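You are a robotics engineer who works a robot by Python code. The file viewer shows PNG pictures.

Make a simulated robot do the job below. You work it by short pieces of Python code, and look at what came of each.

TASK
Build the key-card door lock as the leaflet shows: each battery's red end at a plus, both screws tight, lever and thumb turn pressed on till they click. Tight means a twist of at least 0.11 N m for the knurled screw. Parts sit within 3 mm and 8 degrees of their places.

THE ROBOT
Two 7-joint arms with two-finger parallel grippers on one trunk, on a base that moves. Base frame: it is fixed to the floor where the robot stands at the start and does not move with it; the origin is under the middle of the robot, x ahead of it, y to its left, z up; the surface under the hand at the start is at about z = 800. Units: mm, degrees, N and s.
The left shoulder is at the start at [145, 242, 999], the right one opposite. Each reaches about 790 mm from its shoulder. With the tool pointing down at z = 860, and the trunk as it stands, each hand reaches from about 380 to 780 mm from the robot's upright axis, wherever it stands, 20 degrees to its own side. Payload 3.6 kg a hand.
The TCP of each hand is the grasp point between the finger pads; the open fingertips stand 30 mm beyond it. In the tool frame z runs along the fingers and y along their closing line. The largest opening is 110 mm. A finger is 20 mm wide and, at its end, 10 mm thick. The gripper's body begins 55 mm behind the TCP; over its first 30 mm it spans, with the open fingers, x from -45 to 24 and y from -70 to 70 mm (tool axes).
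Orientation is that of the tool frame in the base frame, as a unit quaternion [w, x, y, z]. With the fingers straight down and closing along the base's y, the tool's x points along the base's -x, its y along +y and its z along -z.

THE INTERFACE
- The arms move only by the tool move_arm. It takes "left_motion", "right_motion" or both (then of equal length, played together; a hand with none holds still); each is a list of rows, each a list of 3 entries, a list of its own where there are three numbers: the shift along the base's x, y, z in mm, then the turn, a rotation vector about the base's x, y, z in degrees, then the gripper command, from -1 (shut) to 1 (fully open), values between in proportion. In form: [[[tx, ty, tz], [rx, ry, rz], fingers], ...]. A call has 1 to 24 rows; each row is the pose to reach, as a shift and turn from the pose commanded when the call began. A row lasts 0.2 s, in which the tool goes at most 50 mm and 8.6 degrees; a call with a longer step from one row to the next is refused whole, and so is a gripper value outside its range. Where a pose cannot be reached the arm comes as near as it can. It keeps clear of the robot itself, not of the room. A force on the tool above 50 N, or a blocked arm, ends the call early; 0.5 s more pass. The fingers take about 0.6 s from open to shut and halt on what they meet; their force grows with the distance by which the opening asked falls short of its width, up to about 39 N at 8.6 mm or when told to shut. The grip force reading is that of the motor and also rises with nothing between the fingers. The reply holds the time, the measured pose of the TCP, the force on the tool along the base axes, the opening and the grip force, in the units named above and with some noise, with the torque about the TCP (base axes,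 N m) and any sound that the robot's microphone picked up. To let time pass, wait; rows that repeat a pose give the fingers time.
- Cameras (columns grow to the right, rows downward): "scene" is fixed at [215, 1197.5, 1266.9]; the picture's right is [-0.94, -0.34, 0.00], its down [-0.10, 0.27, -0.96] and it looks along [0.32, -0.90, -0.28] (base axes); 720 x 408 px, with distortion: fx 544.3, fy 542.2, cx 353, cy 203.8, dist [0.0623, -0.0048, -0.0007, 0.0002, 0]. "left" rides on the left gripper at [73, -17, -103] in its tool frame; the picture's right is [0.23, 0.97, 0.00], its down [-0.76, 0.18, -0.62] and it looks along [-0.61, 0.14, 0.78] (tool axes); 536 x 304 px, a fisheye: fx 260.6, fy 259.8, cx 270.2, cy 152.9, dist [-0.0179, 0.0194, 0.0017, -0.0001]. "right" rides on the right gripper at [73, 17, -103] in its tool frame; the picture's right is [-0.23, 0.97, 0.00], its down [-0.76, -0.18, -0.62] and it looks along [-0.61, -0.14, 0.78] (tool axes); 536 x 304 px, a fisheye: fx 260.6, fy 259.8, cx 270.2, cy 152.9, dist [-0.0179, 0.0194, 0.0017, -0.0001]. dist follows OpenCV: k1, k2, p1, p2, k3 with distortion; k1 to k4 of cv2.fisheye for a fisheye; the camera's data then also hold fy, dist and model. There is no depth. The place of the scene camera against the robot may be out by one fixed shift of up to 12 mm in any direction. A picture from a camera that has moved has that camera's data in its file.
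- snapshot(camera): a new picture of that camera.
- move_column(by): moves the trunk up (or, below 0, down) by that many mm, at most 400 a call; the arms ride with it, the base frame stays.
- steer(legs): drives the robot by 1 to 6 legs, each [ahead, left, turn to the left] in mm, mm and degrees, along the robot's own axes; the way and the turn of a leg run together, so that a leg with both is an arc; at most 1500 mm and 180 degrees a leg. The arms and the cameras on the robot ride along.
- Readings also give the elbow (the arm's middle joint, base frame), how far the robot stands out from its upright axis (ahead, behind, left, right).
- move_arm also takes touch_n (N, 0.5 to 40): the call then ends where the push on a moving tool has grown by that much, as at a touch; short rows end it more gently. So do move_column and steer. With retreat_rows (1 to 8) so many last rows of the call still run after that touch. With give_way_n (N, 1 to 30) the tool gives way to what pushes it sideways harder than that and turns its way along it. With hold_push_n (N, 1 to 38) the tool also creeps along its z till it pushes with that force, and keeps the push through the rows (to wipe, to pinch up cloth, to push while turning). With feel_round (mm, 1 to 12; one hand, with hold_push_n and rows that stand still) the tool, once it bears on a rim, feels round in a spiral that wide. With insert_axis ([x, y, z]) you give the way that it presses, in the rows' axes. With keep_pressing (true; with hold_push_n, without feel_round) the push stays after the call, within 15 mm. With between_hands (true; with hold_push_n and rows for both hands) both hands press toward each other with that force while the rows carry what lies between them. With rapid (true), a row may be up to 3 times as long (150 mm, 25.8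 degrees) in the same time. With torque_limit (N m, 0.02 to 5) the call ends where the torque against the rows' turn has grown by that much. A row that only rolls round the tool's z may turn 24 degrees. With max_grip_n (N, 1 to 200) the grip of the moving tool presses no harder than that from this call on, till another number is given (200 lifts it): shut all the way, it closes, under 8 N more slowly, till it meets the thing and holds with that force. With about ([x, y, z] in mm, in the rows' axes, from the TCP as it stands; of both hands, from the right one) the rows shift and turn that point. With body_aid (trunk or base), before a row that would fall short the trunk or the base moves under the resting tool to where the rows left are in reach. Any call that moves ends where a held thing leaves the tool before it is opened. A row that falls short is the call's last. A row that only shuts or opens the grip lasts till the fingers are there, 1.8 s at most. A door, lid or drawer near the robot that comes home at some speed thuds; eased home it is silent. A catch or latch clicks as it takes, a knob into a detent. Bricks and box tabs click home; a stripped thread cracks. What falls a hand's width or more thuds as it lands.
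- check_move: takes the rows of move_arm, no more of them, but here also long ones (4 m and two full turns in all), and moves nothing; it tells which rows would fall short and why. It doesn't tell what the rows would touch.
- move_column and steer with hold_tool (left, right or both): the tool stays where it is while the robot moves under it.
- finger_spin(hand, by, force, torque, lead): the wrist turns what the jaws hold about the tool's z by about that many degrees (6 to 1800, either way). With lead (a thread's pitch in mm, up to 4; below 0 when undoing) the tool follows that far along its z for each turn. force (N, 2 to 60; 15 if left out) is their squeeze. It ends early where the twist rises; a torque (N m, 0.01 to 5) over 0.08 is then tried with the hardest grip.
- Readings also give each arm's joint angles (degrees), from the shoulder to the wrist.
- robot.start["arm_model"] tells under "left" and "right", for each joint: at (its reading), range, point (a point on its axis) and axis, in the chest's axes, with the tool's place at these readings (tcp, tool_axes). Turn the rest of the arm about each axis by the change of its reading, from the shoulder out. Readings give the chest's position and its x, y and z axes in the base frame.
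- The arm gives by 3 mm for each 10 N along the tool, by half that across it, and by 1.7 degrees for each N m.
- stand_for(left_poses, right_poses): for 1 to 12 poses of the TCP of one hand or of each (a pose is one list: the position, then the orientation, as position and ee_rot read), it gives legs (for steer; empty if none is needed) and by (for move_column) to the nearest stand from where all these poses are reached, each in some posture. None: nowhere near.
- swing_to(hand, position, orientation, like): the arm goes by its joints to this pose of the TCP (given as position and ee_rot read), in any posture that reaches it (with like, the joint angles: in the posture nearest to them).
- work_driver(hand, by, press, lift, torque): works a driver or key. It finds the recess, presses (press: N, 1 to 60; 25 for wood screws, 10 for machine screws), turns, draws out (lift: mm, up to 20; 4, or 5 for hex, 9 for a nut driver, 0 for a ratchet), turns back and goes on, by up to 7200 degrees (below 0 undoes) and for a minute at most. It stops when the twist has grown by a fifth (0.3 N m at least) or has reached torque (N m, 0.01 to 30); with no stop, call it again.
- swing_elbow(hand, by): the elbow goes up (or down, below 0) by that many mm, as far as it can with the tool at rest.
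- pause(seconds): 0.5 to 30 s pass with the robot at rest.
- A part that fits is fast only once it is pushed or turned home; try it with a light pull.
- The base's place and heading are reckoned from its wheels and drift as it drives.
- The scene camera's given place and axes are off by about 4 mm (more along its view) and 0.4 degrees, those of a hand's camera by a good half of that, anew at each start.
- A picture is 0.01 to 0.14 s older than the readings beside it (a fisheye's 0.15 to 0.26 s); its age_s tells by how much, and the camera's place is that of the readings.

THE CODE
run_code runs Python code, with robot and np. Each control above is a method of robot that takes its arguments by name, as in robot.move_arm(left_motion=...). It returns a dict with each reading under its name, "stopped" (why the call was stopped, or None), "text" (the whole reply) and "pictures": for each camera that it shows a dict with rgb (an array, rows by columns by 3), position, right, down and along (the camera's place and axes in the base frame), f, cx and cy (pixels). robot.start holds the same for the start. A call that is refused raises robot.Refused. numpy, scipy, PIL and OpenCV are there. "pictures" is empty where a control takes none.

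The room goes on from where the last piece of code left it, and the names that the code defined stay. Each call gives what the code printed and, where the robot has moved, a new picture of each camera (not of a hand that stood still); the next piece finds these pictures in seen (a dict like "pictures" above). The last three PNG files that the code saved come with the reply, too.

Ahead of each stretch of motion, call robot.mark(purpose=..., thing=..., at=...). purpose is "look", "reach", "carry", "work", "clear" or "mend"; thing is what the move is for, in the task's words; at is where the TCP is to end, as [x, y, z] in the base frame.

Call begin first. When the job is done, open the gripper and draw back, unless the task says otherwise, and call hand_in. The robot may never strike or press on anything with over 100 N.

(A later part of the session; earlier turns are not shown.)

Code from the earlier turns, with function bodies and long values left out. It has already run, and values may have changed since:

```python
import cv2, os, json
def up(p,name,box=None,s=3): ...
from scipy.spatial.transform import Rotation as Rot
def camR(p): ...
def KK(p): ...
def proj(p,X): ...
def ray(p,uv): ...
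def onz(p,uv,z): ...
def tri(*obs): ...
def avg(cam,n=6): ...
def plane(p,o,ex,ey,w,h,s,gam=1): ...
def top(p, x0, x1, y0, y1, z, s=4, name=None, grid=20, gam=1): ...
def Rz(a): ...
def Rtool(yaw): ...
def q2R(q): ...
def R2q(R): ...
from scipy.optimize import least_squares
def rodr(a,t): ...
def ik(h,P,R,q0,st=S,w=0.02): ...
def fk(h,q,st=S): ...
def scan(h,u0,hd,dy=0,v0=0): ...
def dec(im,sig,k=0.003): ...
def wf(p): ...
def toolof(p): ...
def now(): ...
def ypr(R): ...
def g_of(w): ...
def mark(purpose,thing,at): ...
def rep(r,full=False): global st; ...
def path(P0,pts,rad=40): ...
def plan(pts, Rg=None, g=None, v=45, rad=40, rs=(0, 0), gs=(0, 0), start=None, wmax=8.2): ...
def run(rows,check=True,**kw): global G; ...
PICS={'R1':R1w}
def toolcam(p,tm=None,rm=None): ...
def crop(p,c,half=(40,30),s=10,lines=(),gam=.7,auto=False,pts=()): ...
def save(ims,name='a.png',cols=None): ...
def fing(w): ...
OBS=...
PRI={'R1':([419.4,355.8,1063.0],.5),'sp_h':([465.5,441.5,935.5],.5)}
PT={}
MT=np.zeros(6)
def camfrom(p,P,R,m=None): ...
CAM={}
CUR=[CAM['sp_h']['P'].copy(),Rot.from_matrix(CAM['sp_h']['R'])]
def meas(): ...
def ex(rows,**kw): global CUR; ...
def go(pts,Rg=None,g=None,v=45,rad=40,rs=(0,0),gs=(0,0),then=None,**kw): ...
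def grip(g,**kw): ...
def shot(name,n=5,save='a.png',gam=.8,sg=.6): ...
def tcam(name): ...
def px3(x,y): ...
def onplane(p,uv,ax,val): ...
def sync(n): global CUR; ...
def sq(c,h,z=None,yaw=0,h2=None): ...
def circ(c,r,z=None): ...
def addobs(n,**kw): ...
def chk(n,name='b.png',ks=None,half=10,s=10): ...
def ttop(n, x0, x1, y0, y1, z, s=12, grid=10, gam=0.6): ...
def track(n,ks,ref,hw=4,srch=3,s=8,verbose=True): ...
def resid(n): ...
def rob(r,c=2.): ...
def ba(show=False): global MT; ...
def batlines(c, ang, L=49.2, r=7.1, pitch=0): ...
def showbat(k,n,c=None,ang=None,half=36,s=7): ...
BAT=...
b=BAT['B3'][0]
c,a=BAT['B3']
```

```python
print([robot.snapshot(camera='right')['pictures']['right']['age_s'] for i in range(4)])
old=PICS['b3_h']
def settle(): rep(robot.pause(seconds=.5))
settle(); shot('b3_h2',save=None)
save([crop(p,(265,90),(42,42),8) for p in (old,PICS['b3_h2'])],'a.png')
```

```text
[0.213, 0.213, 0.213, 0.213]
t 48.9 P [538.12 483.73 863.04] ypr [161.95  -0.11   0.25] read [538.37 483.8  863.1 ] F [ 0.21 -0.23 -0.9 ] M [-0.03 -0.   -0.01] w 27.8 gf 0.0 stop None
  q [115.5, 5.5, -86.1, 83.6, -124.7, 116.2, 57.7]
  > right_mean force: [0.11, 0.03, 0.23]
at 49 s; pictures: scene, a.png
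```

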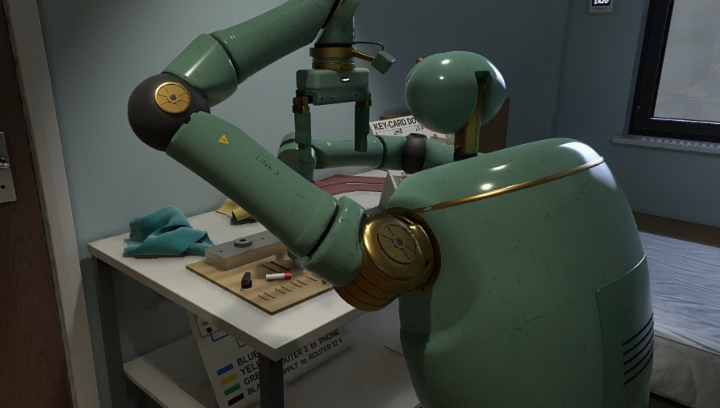

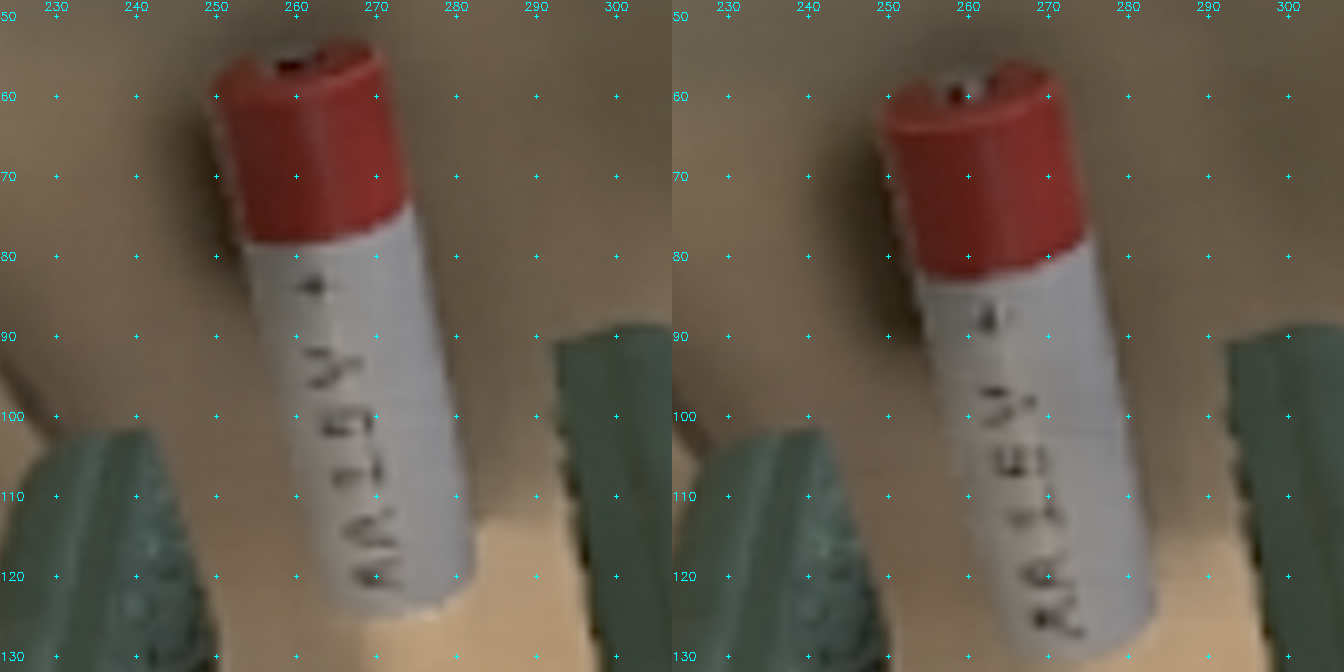

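```python
track('b3_h2',['rackh','scr1','scr2','rgA','rgB','rgC'],'b3_h',hw=7,srch=4)
OBS.pop('b3_h'); OBS.pop('pcb_c')
for n in ('hub_p','hub_c','hole_h','sp_free','hub_h','pcb_h','pcb_h2'): PRI[n]=(PRI[n][0],1.1)
PRI['b3_h2']=(meas()[0],.7)
ba(); resid('b3_h2'); sync('b3_h2')
def shot(name,n=5,save='a.png',gam=.8,sg=.7,wait=False):
    if wait: settle()
    p=wf(avg('right',n)); p['tool']=toolof(p); PICS[name]=p
    PRI[name]=(CUR[0]*.25+meas()[0]*.75,sg); CAM[name]=camfrom(p,PRI[name][0],p['tool'][1])
    if save: up((255*(p['rgbf']/255)**gam).astype(np.uint8),save,None,3)
    return CAM[name]
BAT['B3']=([542.0,483.4,812],-19.3)
save([showbat('B3','b3_h2',s=10)],'b.png')
b=BAT['B3'][0]
assert np.linalg.norm(CUR[0]-meas()[0])<2
go([[b[0],b[1],852],[b[0],b[1],839]],-199.3,None,v=10,rad=6,rs=(0,8),then=-1)
shot('b3_g');
```

```text
rackh 0.99 [-2.38  1.25]; scr1 0.91 [-2.62  0.25]; scr2 0.89 [-2.88 -1.12]; rgA 0.93 [0.62 3.  ]; rgB 0.94 [0.25 3.25]; rgC 0.83 [0.  3.5]; 
b3_h2 [539.47 482.74 862.43] [162.    -0.14   0.29] [('rackh', [0.3, 0.1]), ('scr1', [0.1, -0.2]), ('scr2', [-0.3, -0.4]), ('rgA', [0.0, 0.2]), ('rgB', [-0.3, -0.5]), ('rgC', [0.2, 0.4])]
t 50.4 P [543.94 483.82 839.54] ypr [160.74   0.12   0.15] read [544.83 482.3  839.5 ] F [ 0.25 -0.32 -0.2 ] M [-0.03 -0.07  0.02] w 12.9 gf 38.7 stop None
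  q [113.0, 5.3, -87.1, 82.5, -125.8, 114.1, 59.0]
  > right joints allow a turn about the tool's z of: [130.0, -230.0]
  CUR [542.  483.4 839. ] [160.7   0.   -0. ] meas-CUR [ 2.39 -0.34  0.52]
at 50 s; pictures: scene, right, b.png, a.png
```

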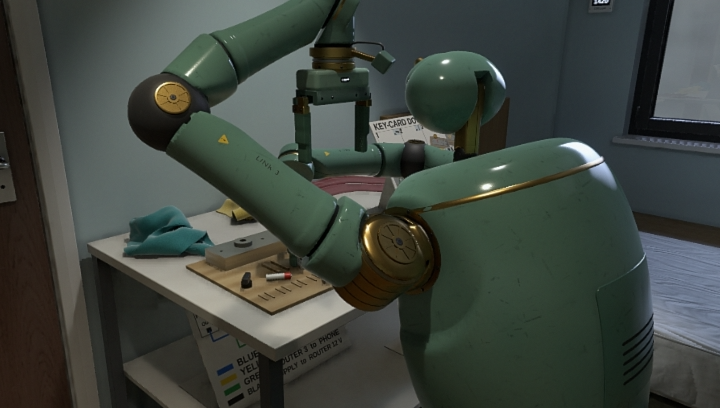

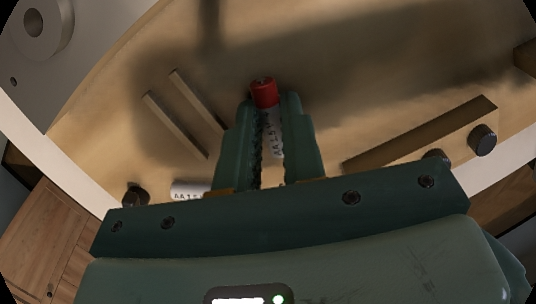

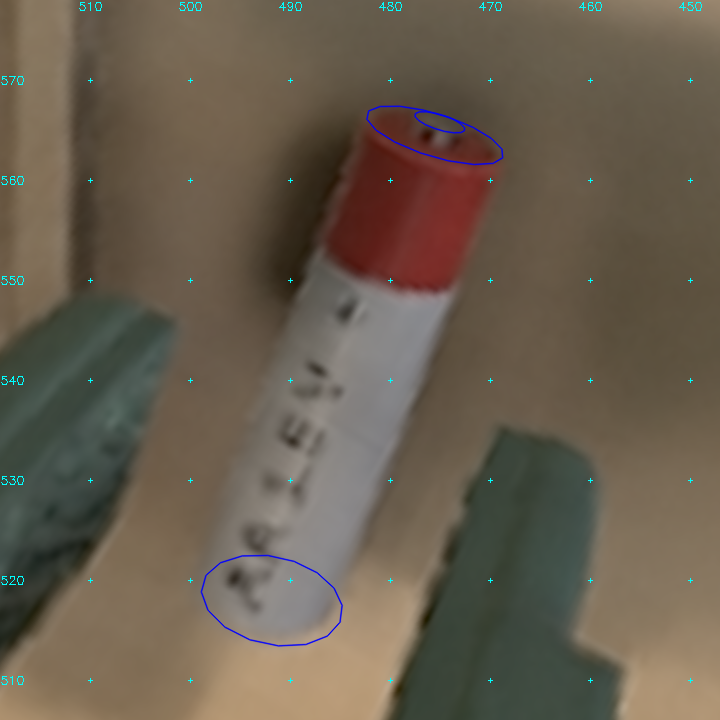

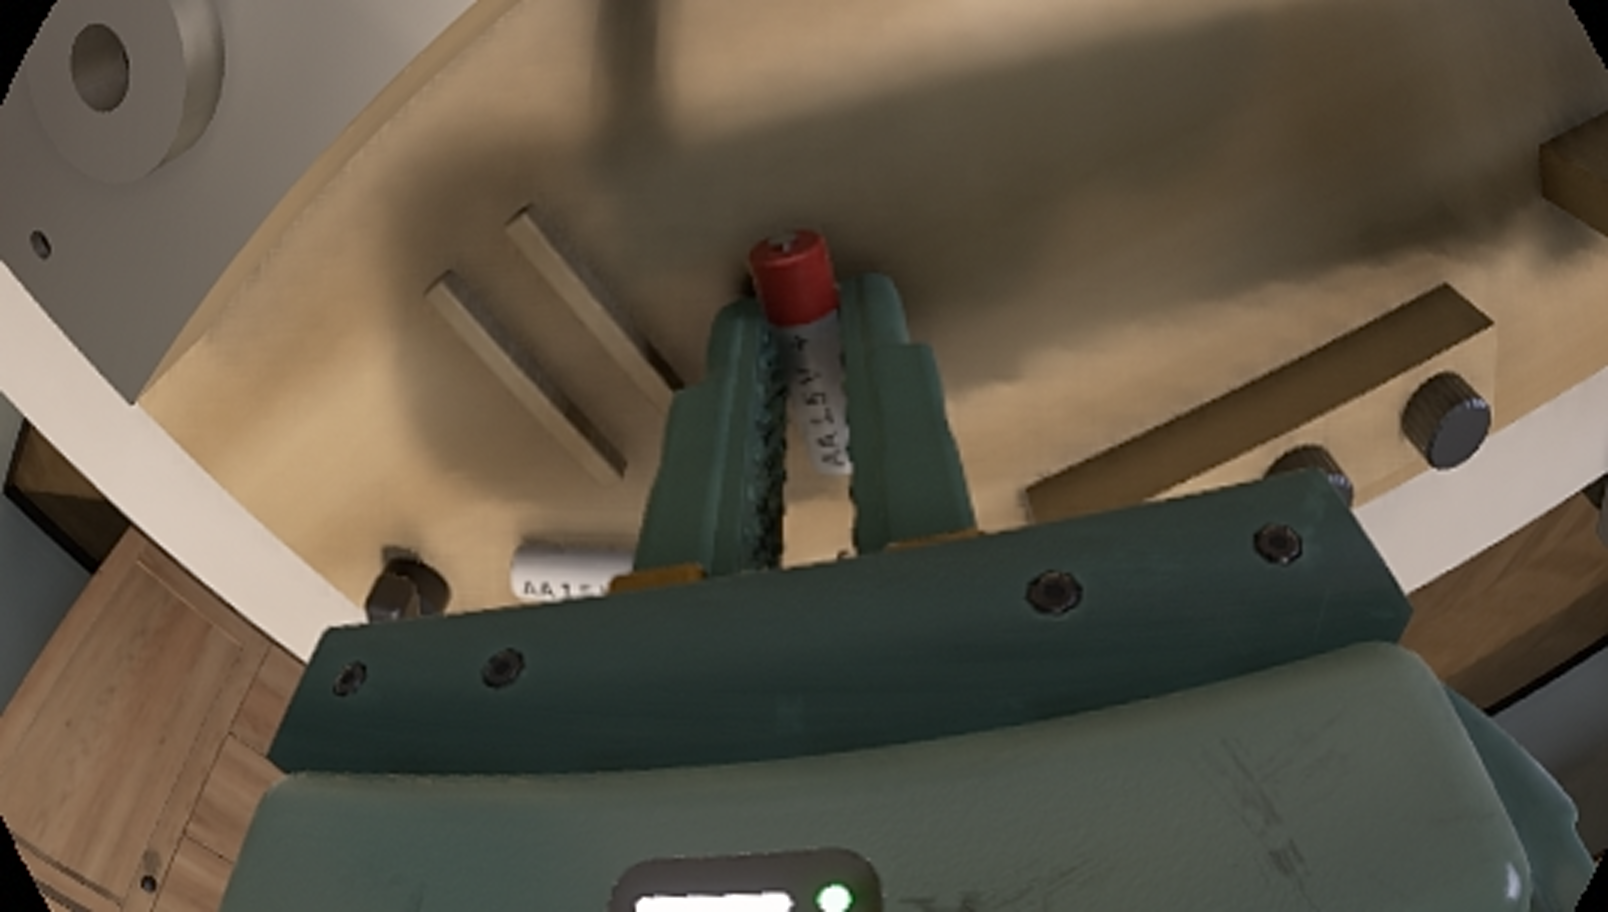

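```python
addobs('b3_g',scr2=(1459,435),rgA=(504,228),rgB=(422,294),rgC=(605,485),cvA=(41,244),cvS=(99,68),cvNA=(131,406))
track('b3_g',['rgA','rgB','rgC'],'b3_h2',hw=7,srch=4)
ba(); resid('b3_g'); sync('b3_g'); c=CUR[0].copy(); zb=c[2]-812
mark('carry','battery',[442,-11.3,879])
go([[c[0],c[1],948],[441.5,-11.3,948],[441.5,-11.3,897]],-179.8,rad=[75,35],rs=(40,30))
shot('b3_c',wait=True);
save([crop(PICS['b3_c'],(310,100),(90,60),9,gam=.5)],'b.png')
```

```text
rgA 0.81 [-1.38  0.88]; rgB 0.97 [-1.62  0.88]; rgC 0.43 [4.   0.12]; 
b3_g [544.89 482.95 839.34] [160.68   0.14   0.16] [('scr2', [-0.1, -0.0]), ('rgA', [0.4, -0.1]), ('rgB', [-0.0, -0.7]), ('rgC', [-0.6, 0.9])]
t 54.1 P [441.21 -12.39 899.85] ypr [-179.98   -0.1    -0.07] read [440.97 -13.4  899.3 ] F [ 0.24 -0.55 -0.8 ] M [-0.01 -0.    0.  ] w 12.9 gf 39.0 stop None
  q [138.7, 88.3, -101.3, 112.1, -131.5, 132.4, -24.0]
  > right joints allow a turn about the tool's z of: [190.0, -140.0]
  CUR [441.5 -11.3 897. ] [-179.8    0.    -0. ] meas-CUR [-0.41 -1.6   2.58]
t 54.6 P [441.16 -12.46 900.07] ypr [-180.     -0.1    -0.04] read [440.93 -13.31 899.6 ] F [ 0.13 -0.05 -0.4 ] M [ 0.01 -0.01 -0.03] w 12.9 gf 39.9 stop None
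  q [138.7, 88.3, -101.3, 112.1, -131.5, 132.4, -24.0]
  > right_mean force: [0.13, 0.16, -0.43]
at 55 s; pictures: scene, right, a.png, b.png
```

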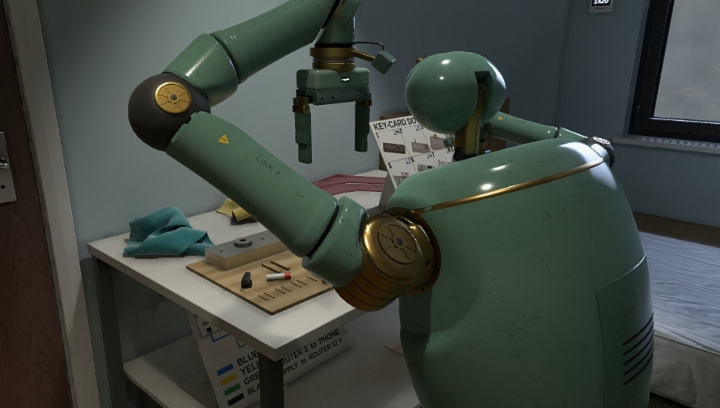

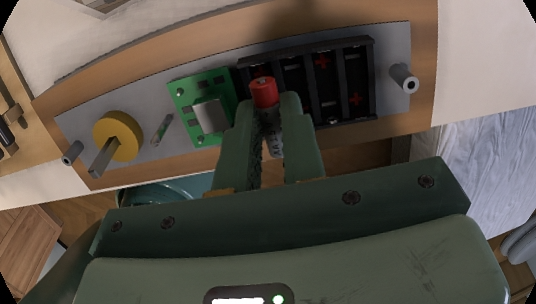

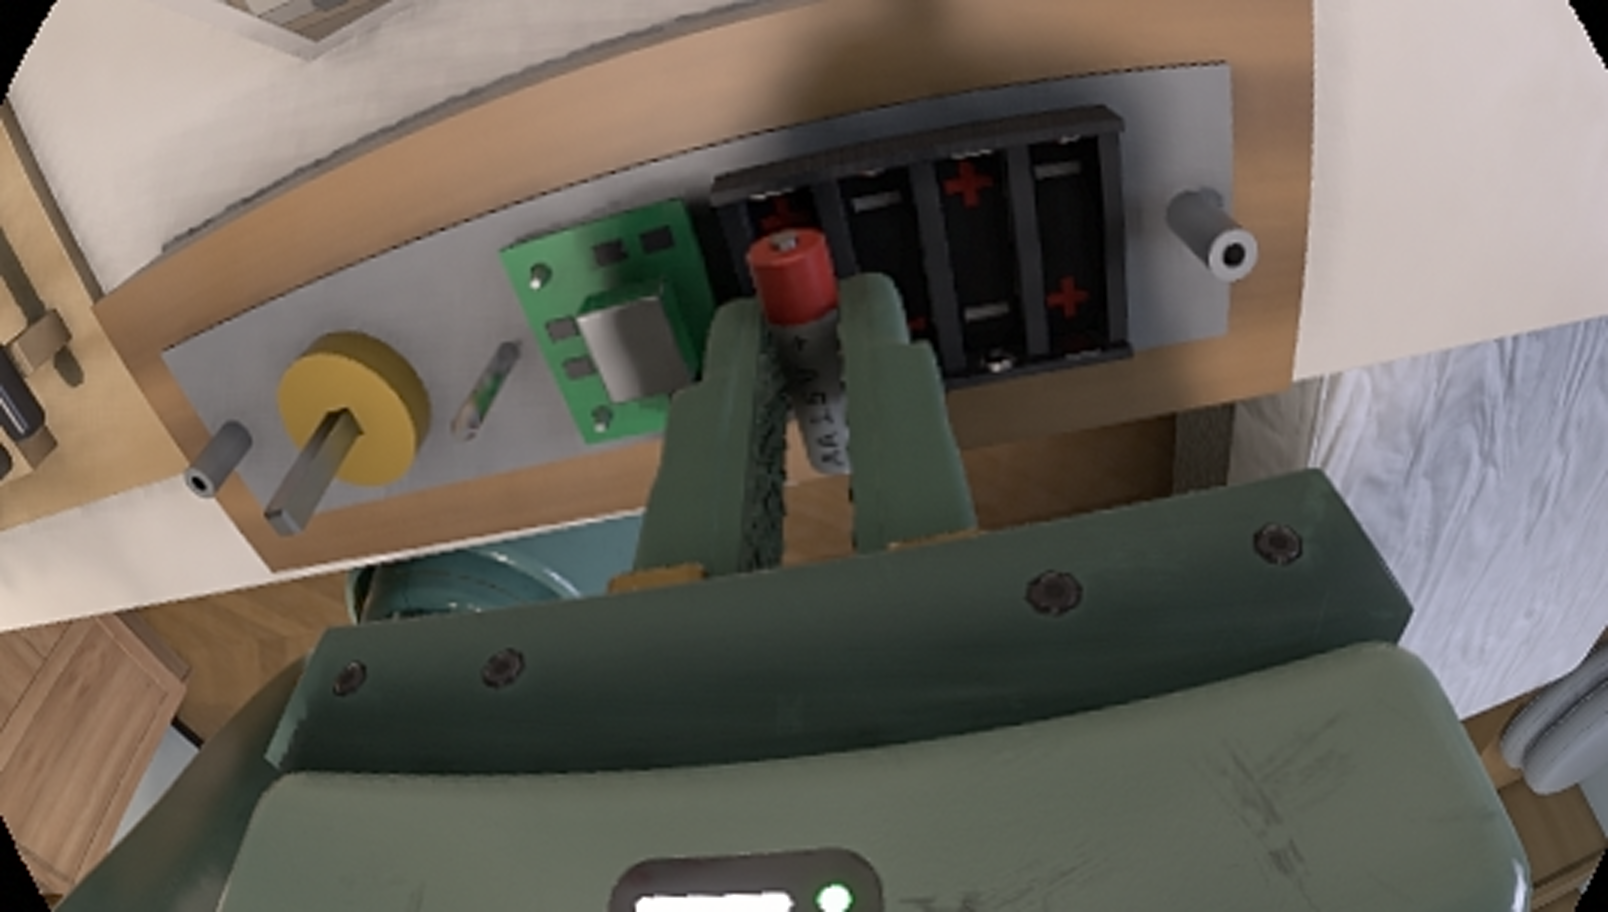

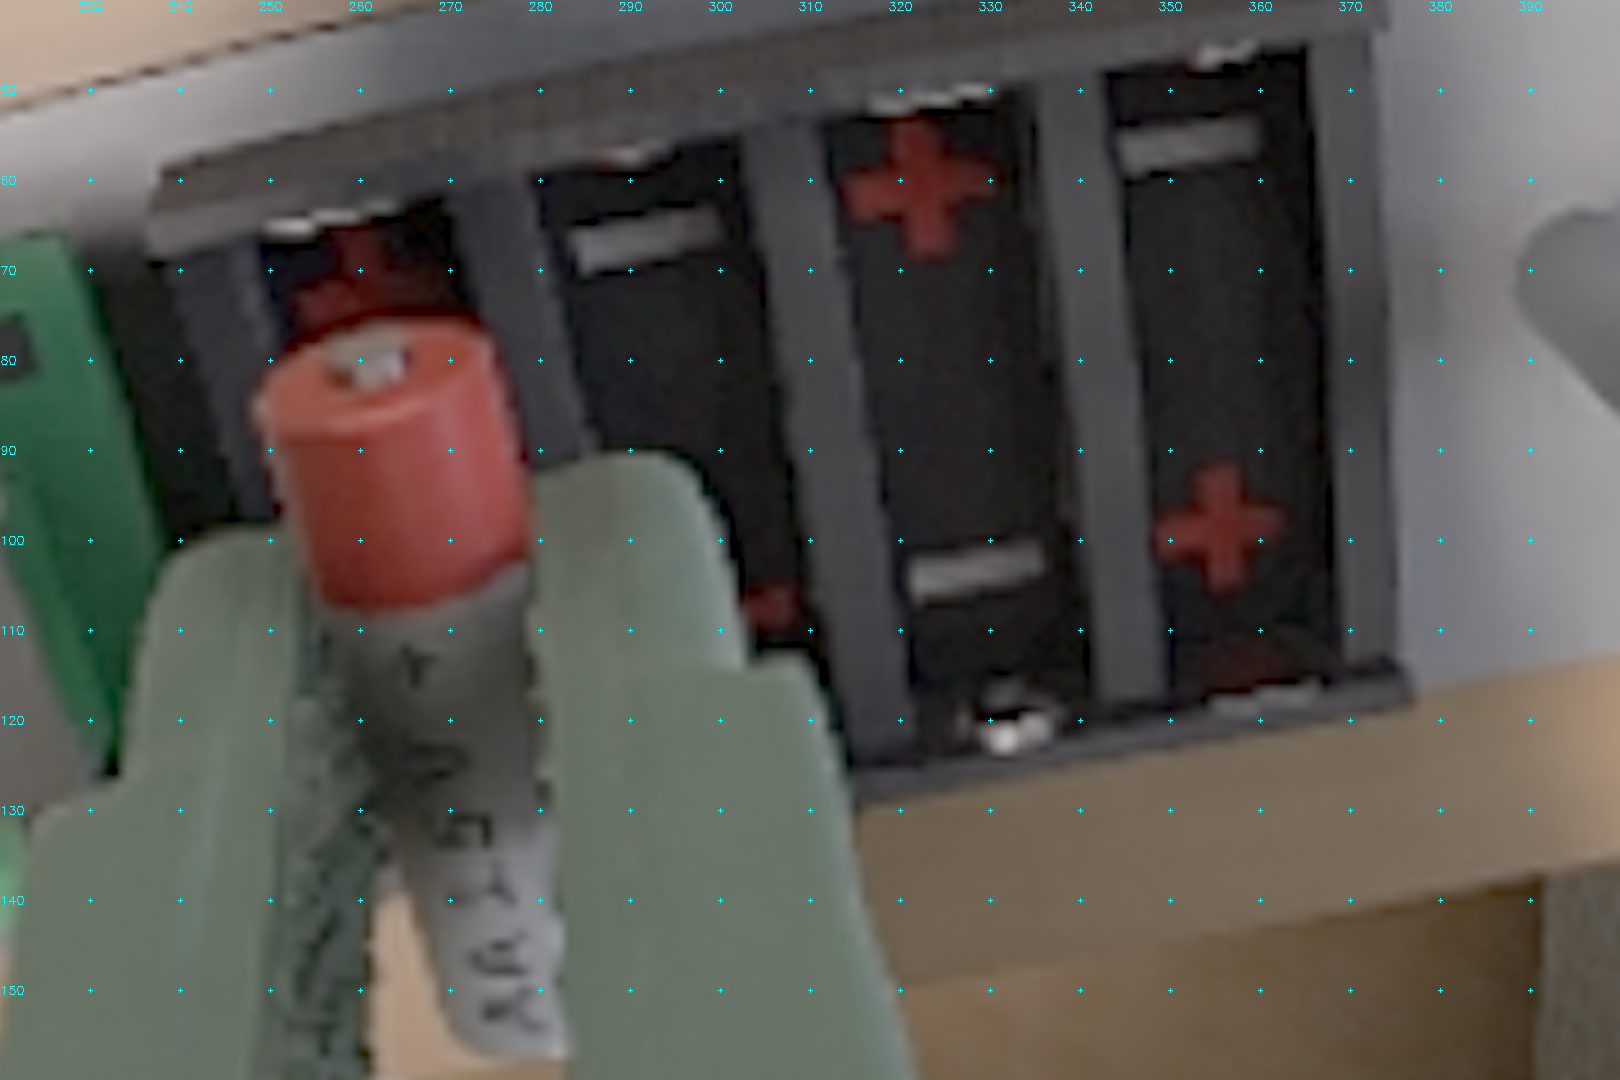

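```python
addobs('b3_c',postA=(199,483),postB=(1233,255),plFA=(161,354),plFB=(1229,66),plNB=(1227,334),pinF=(535,283),pinN=(599,426),shaft=(463,432))
OBS['b3_c'].update(p3=(322.1,60.8),p4=(355.5,98.7),hFA=(237,69),hFB=(374.3,43.3),hNB=(377.4,118.3),m4=(352.2,56),m3=(328.3,103.2),m2=(291.7,66.7))
OBS['hub_p'].update(hFA=(413.5,27.2),hFB=(492.8,24),hNB=(486,81)); OBS['hub_in'].update(hFA=(457,46.6),hNB=(525.3,110.5))
for k in ('m4','m2'): OBS['R0'].pop(k)
ba(); resid('b3_c'); print(MT); print('; '.join(f'{k} {PT[k]}' for k in list(OBS['b3_c'])+['p1','p2','hole','sp2'] if k in PT))
top(CAM['b3_c'],400,480,-95,10,PT['hFA'][2],12,'a.png',grid=10,gam=.5)
tc=tcam('b3_c'); print(zb)
save([crop(tc,(268,118),(25,48),11,lines=batlines([-2.7,-.2,zb],0))],'b.png')
```

```text
b3_c [441.61 -13.64 898.97] [-179.92   -0.1    -0.06] [('postA', [0.2, -0.1]), ('postB', [-0.0, 0.1]), ('plFA', [0.1, -0.0]), ('plFB', [-0.1, -0.5]), ('plNB', [0.1, -0.2]), ('pinF', [0.4, 0.1]), ('pinN', [0.1, 0.1]), ('shaft', [-0.3, 0.5]), ('p3', [-0.1, 0.1]), ('p4', [0.1, -0.0]), ('hFA', [-0.0, -0.3]), ('hFB', [0.0, 0.0]), ('hNB', [0.1, 0.0]), ('m4', [1.5, 2.5]), ('m3', [-0.0, -0.0]), ('m2', [0.9, 1.9])]
[-0.61 -0.41 -0.23 -0.11 -0.   -0.09]
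postA [439.78 172.77 864.09]; postB [ 440.67 -103.73  864.08]; plFA [474.76 184.97 839.73]; plFB [ 476.05 -115.54  839.79]; plNB [ 405.19 -116.33  839.8 ]; pinF [460.15  43.74 852.66]; pinN [420.27  44.01 852.65]; shaft [440.1   64.47 875.14]; p3 [456.63 -51.18 842.41]; p4 [424.7  -71.49 842.42]; hFA [466.48   1.13 853.05]; hFB [466.64 -84.06 852.24]; hNB [411.25 -84.75 851.72]; m4 [456.17 -71.44 845.93]; m3 [424.59 -51.43 842.07]; m2 [456.28 -31.52 845.93]; p1 [456.53 -11.18 842.41]; p2 [424.72 -31.31 842.41]; hole [439.96 116.67 839.78]; sp2 [440.18 116.95 891.99]
27.335040583295495
at 55 s; pictures: a.png, b.png
```

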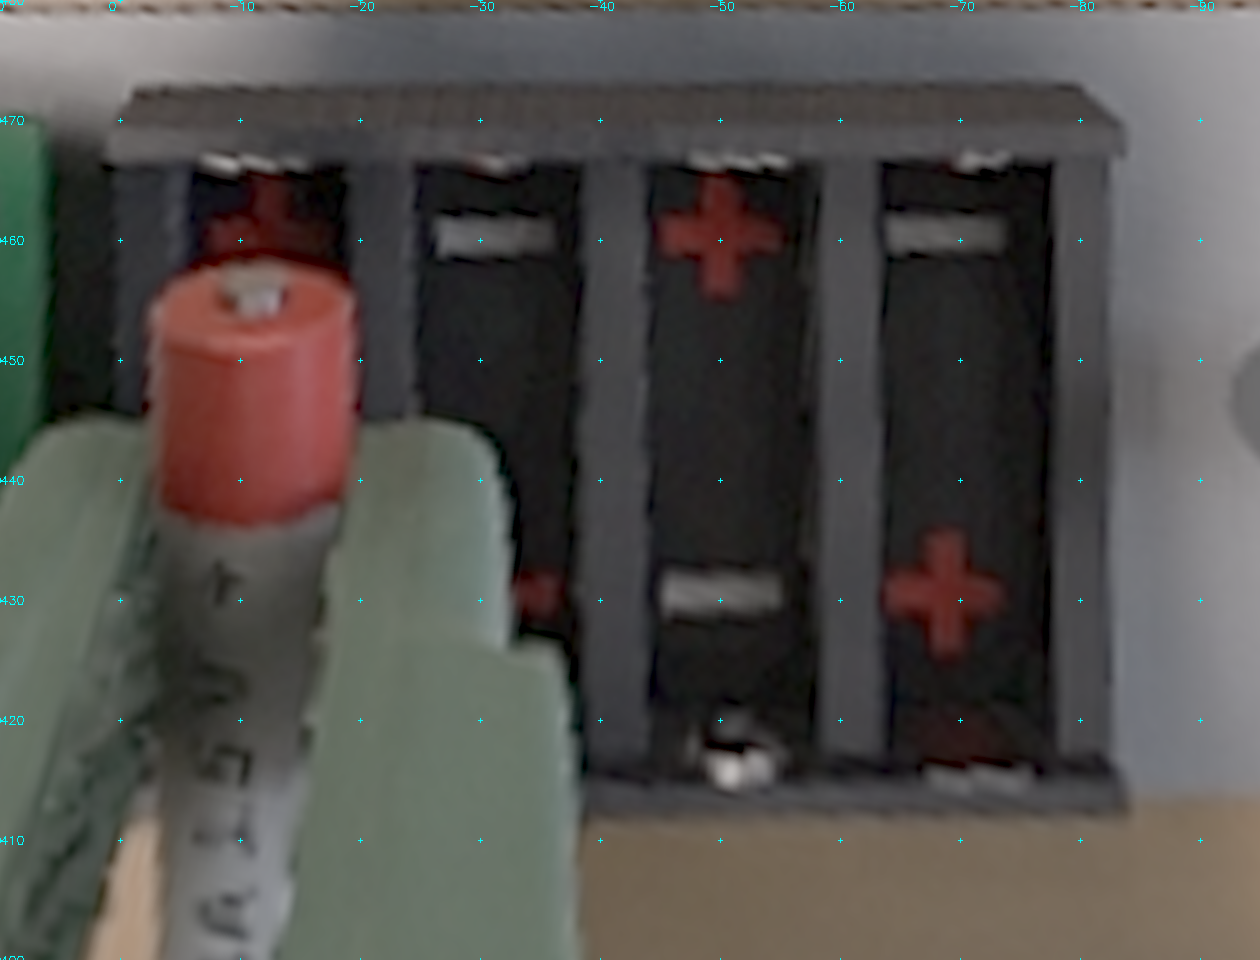

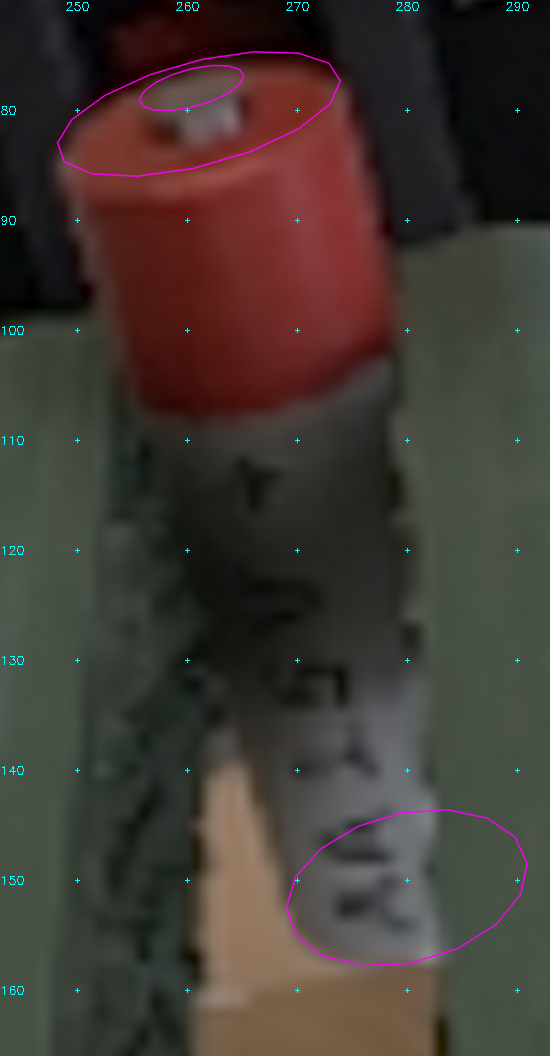

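```python
for k in ('m4','m2'): PT.pop(k); OBS['b3_c'].pop(k)
def loc(n,ref,ks=None,hw=6,extra=None):
    ks=ks or [k for k in OBS[ref] if k in PT]
    for it in range(2):
        OBS.pop(n,None); track(n,ks,ref,hw=hw,srch=5 if it==0 else 2,verbose=False); o=OBS.pop(n)
        X=np.array([onz(CAM[ref],OBS[ref][k],PT[k][2]) for k in o]); uv=np.array(list(o.values()))
        P0=np.array(PRI[n][0]); Rm=PICS[n]['tool'][1].as_matrix()
        cf=lambda e:camfrom(PICS[n],P0+e[:3],cv2.Rodrigues(np.radians(e[3:]))[0]@Rm)
        s=least_squares(lambda e:np.r_[e[:3]/1.2,e[3:]/.08,rob((proj(cf(e),X)-uv)/.25,1.5).ravel()],np.zeros(6)); CAM[n]=cf(s.x)
    print('loc',n,CAM[n]['P'],ypr(Rot.from_matrix(CAM[n]['R'])),'d',s.x,dict(zip(o,np.linalg.norm(proj(CAM[n],X)-uv,axis=1).round(1).tolist())))
    PICS[n]['obs']=o; sync(n)
sync('b3_c')
go([[443.5,-11.2,894],[443.5,-11.2,889.5]],-179.8,v=4,rad=3,rs=(0,4))
shot('b3_p',wait=True,save=None); loc('b3_p','b3_c')
```

```text
t 55.8 P [442.17  -8.14 887.94] ypr [-179.91   -0.14    0.06] read [443.16  -8.48 887.4 ] F [-0.1  -0.26  0.3 ] M [ 0.02 -0.02 -0.03] w 12.9 gf 38.7 stop None
  q [137.2, 88.4, -101.8, 113.0, -130.0, 129.1, -21.1]
  > right joints allow a turn about the tool's z of: [190.0, -150.0]
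  CUR [443.5 -11.2 889.5] [-179.8    0.    -0. ] meas-CUR [-0.83  2.89 -1.83]
t 56.3 P [442.18  -8.21 887.96] ypr [-179.92   -0.13    0.06] read [443.16  -8.48 887.5 ] F [-0.87  0.49 -0.4 ] M [ 0.01  0.01 -0.03] w 12.9 gf 39.0 stop None
  q [137.2, 88.4, -101.7, 113.0, -130.0, 129.1, -21.1]
  > right_mean force: [0.31, -0.17, 0.11]


loc b3_p [442.74  -9.46 887.67] [-179.94   -0.15   -0.02] d [-0.14 -0.4  -0.51 -0.08 -0.02 -0.02] {'postA': 0.1, 'postB': 0.1, 'plFA': 0.3, 'plFB': 0.1, 'plNB': 0.1, 'pinF': 0.1, 'pinN': 0.1, 'shaft': 0.2, 'p3': 0.6, 'p4': 0.3, 'hFA': 1.5, 'hFB': 0.4, 'hNB': 0.0, 'm3': 0.2}
at 56 s; pictures: scene, right
```

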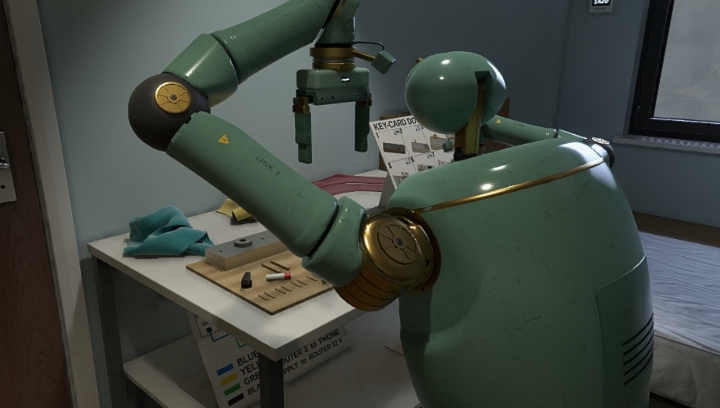

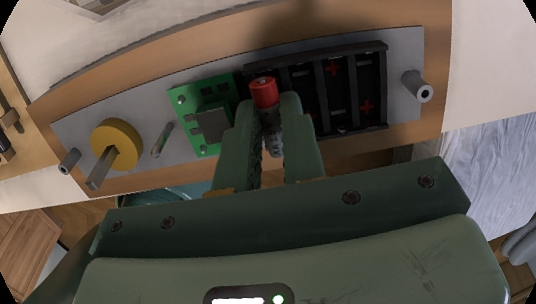

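```python
go([[443.4,-11.2,887.3],[443.4,-11.2,875]],None,v=2.5,rad=.6,touch_n=5)
shot('b3_in'); loc('b3_in','b3_c')
save([crop(PICS['b3_in'],(280,110),(60,55),9,gam=.5)],'b.png')
```

```text
t 58.0 P [442.82 -10.22 883.44] ypr [-179.91   -0.13    0.01] read [443.24  -9.87 882.1 ] F [0.69 0.42 1.6 ] M [-0.01 -0.03  0.02] w 12.9 gf 39.2 stop stopped in row 6 (right hand): the force on the tool changed by as much as was asked; the commanded pose now lies on the row's line, as far along as the tool got
  q [136.3, 88.6, -101.9, 112.9, -129.7, 127.7, -20.6]
  > right joints allow a turn about the tool's z of: [190.0, -150.0]
  > stopped in row 6 (right hand): the force on the tool changed by as much as was asked; the commanded pose now lies on the row's line, as far along as the tool got
  CUR [443.03 -10.05 882.77] [-179.91   -0.25   -0.01] meas-CUR [0. 0. 0.]


loc b3_in [443.52 -10.97 882.28] [-179.9    -0.15   -0.04] d [ 0.49 -0.92 -0.49 -0.05 -0.02  0.01] {'postA': 0.2, 'postB': 0.2, 'plFA': 0.2, 'plFB': 0.0, 'plNB': 0.2, 'pinF': 0.2, 'pinN': 0.3, 'shaft': 0.1, 'p3': 0.8, 'p4': 0.2, 'hFA': 2.1, 'hFB': 0.4, 'hNB': 0.2, 'm3': 0.3}
at 58 s; pictures: scene, right, a.png, b.png
```

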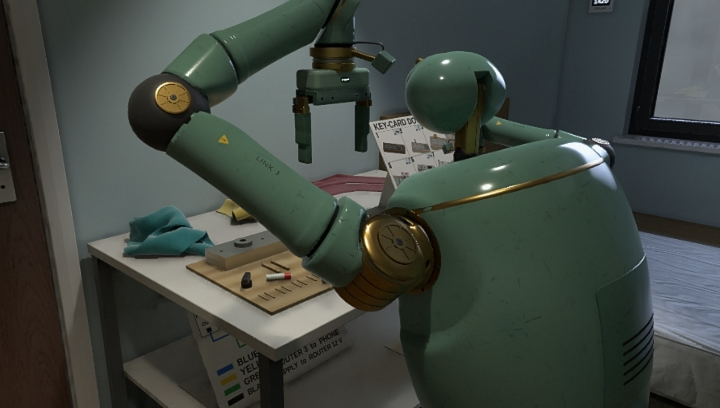

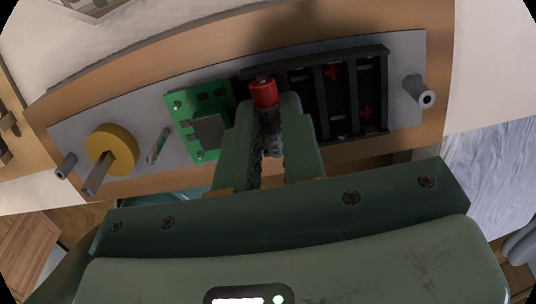

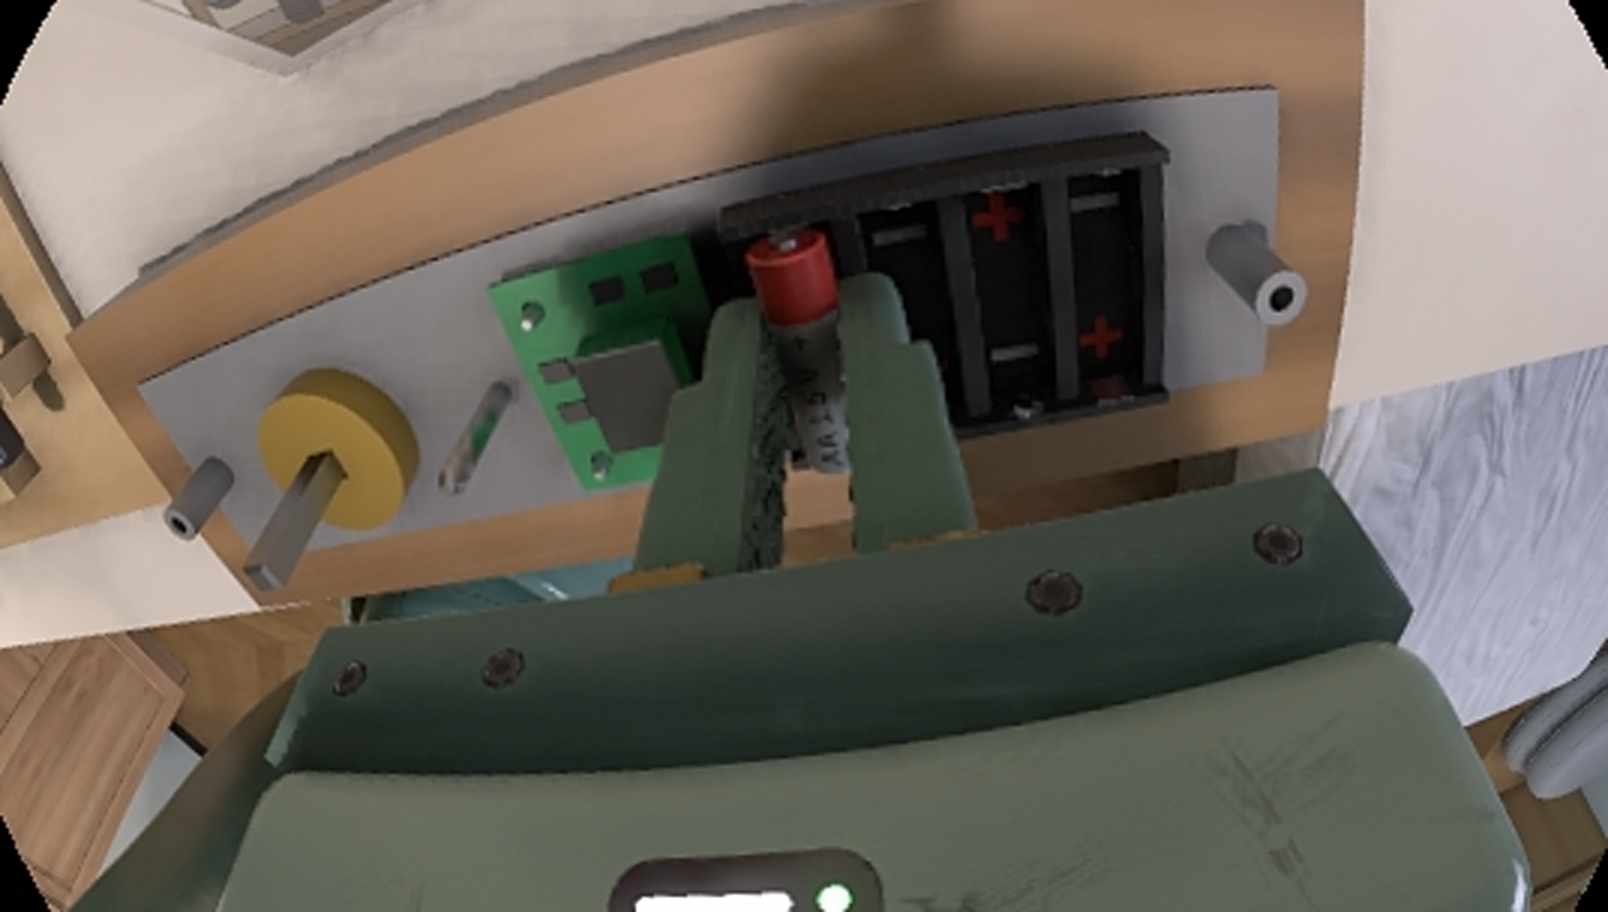

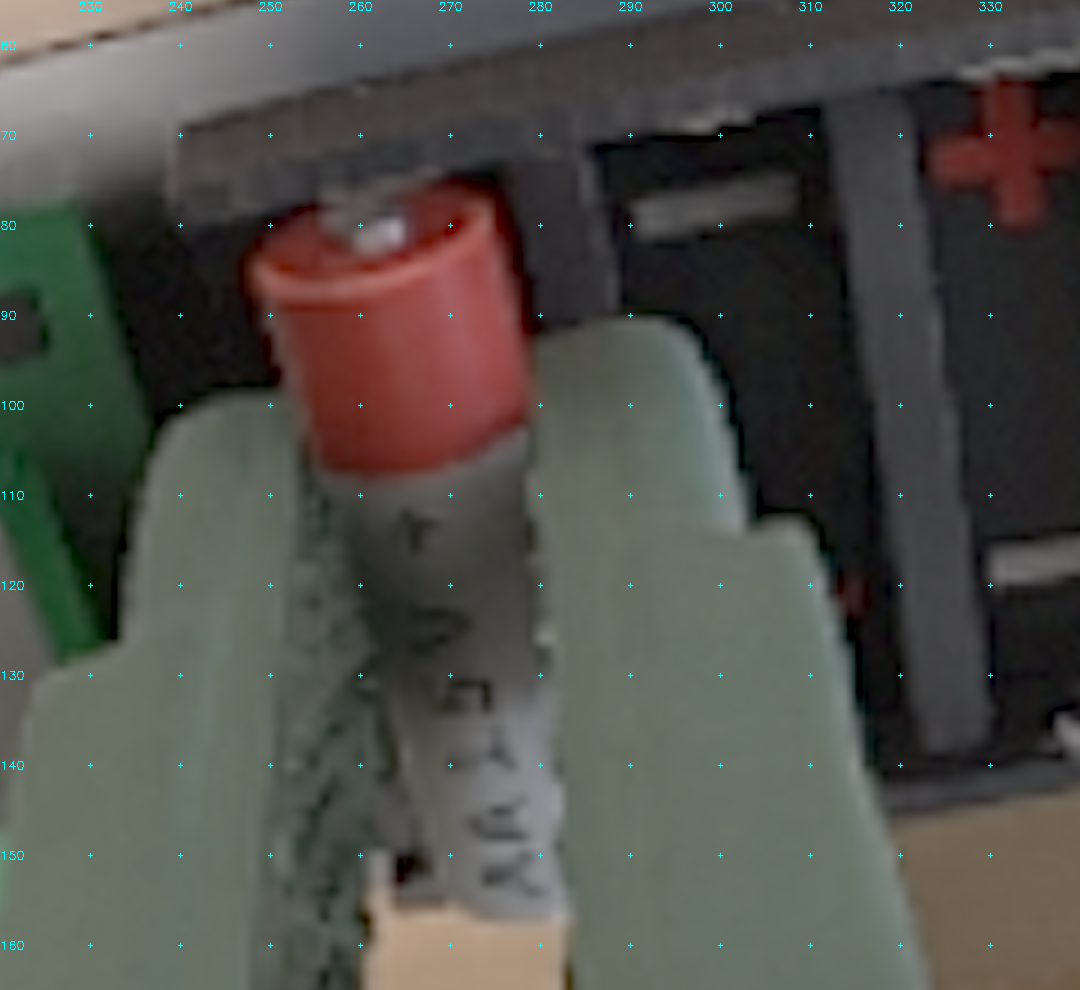

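```python
c=CUR[0].copy()
go([c+[-1.0,0,.3],[c[0]-1.0,c[1],874]],None,v=2.5,rad=.4,touch_n=6)
shot('b3_in2',save=None); loc('b3_in2','b3_c')
save([crop(PICS['b3_in2'],(280,110),(60,55),9,gam=.5)],'b.png')
```

```text
t 59.3 P [441.78 -10.9  881.99] ypr [-179.91   -0.39   -0.05] read [442.86 -11.24 882.  ] F [ 0.88 -0.26  1.7 ] M [ 0.    0.   -0.01] w 12.9 gf 39.0 stop stopped in row 4 (right hand): the force on the tool changed by as much as was asked; the commanded pose now lies on the row's line, as far along as the tool got
  q [136.1, 88.8, -101.6, 113.2, -129.7, 127.6, -20.6]
  > right joints allow a turn about the tool's z of: [190.0, -150.0]
  > stopped in row 4 (right hand): the force on the tool changed by as much as was asked; the commanded pose now lies on the row's line, as far along as the tool got
  CUR [442.32 -11.07 882.  ] [-179.9    -0.43   -0.04] meas-CUR [0. 0. 0.]


loc b3_in2 [442.86 -11.23 882.33] [-179.87   -0.4    -0.06] d [ 0.55 -0.16  0.33 -0.01 -0.01  0.03] {'postA': 0.1, 'postB': 0.2, 'plFA': 0.2, 'plFB': 0.0, 'plNB': 0.2, 'pinF': 0.1, 'pinN': 0.2, 'shaft': 0.2, 'p3': 0.6, 'p4': 0.4, 'hFA': 1.0, 'hFB': 0.4, 'hNB': 0.1, 'm3': 0.1}
at 59 s; pictures: scene, b.png
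```

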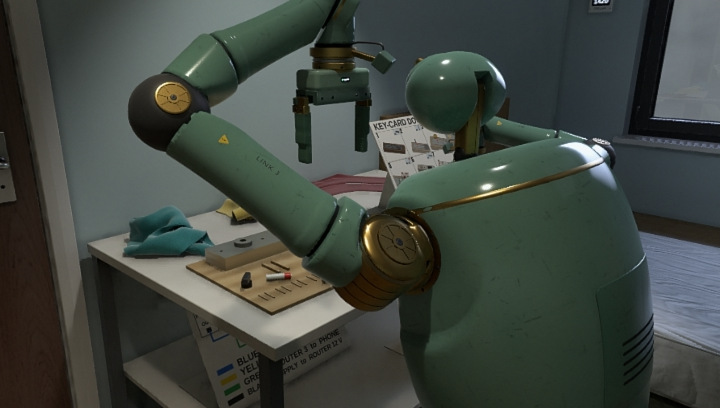

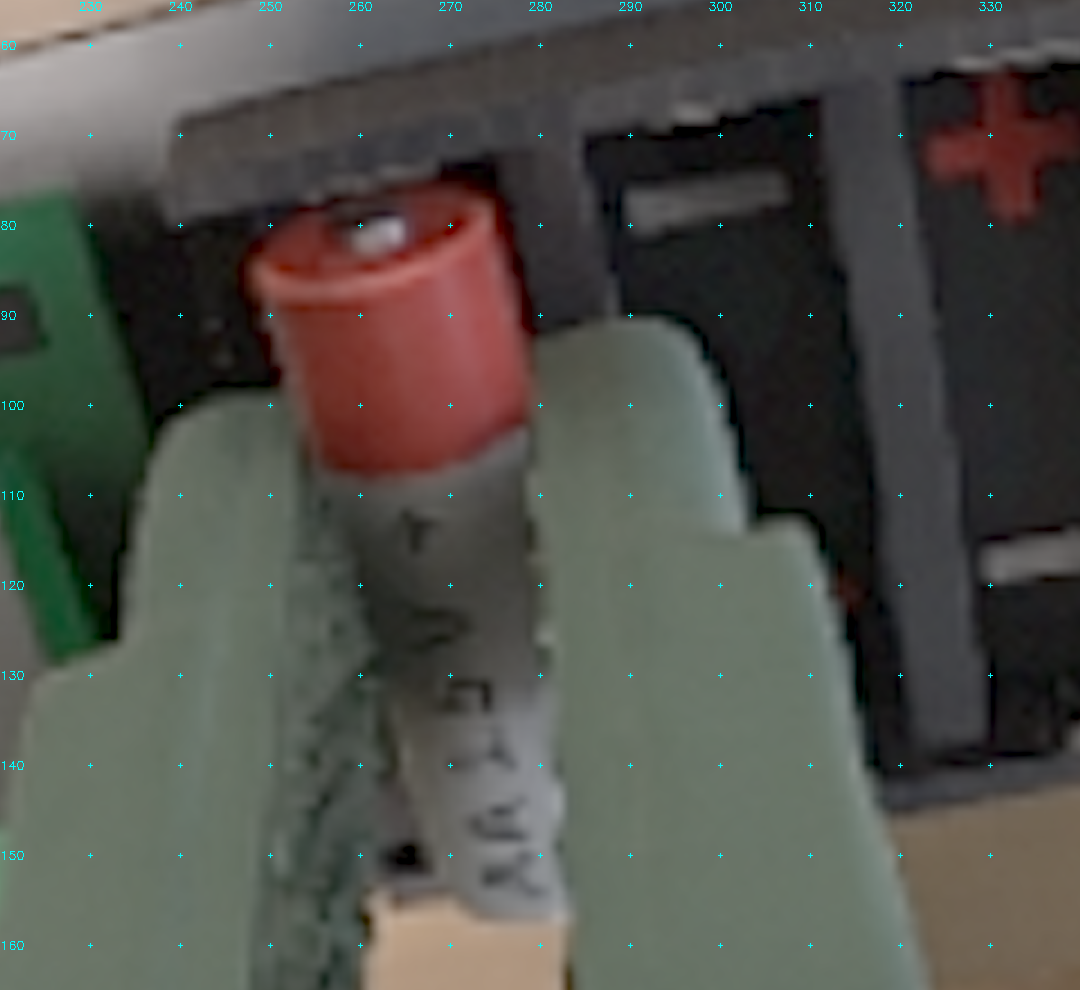

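```python
mark('clear','battery',CUR[0])
grip(g_of(20))
shot('b3_rel',save=None); loc('b3_rel','b3_c')
SL={1:(440.5,-11.2),2:(440.55,-31.25),3:(440.6,-51.3),4:(440.7,-71.4)}
save([crop(CAM['b3_rel'],(280,110),(50,55),8,gam=.5),crop(CAM['b3_rel'],(280,110),(50,55),8,gam=.5,lines=batlines([*SL[1],849.3],0))],'b.png')
```

```text
t 59.8 P [440.74 -10.23 882.67] ypr [-179.97    0.05   -0.33] read [442.06 -11.16 882.5 ] F [-0.52 -0.56  1.7 ] M [0.02 0.04 0.01] w 19.6 gf 0.1 stop None
  q [136.1, 88.6, -101.6, 113.2, -130.2, 128.4, -20.9]
  > right_mean force: [-0.17, -0.54, 1.84]
  > right joints allow a turn about the tool's z of: [190.0, -150.0]
  CUR [442.86 -11.23 882.33] [-179.87   -0.4    -0.06] meas-CUR [-1.47  0.53  0.26]


loc b3_rel [441.95 -11.04 882.34] [-179.91    0.03   -0.4 ] d [ 0.18 -0.21 -0.18 -0.07 -0.02  0.06] {'postA': 0.2, 'postB': 0.2, 'plFA': 0.2, 'plFB': 0.0, 'plNB': 0.0, 'pinF': 0.0, 'pinN': 0.2, 'shaft': 0.2, 'p3': 0.6, 'p4': 0.3, 'hFA': 0.5, 'hFB': 0.6, 'hNB': 0.0, 'm3': 0.0}
at 60 s; pictures: scene, right, b.png
```

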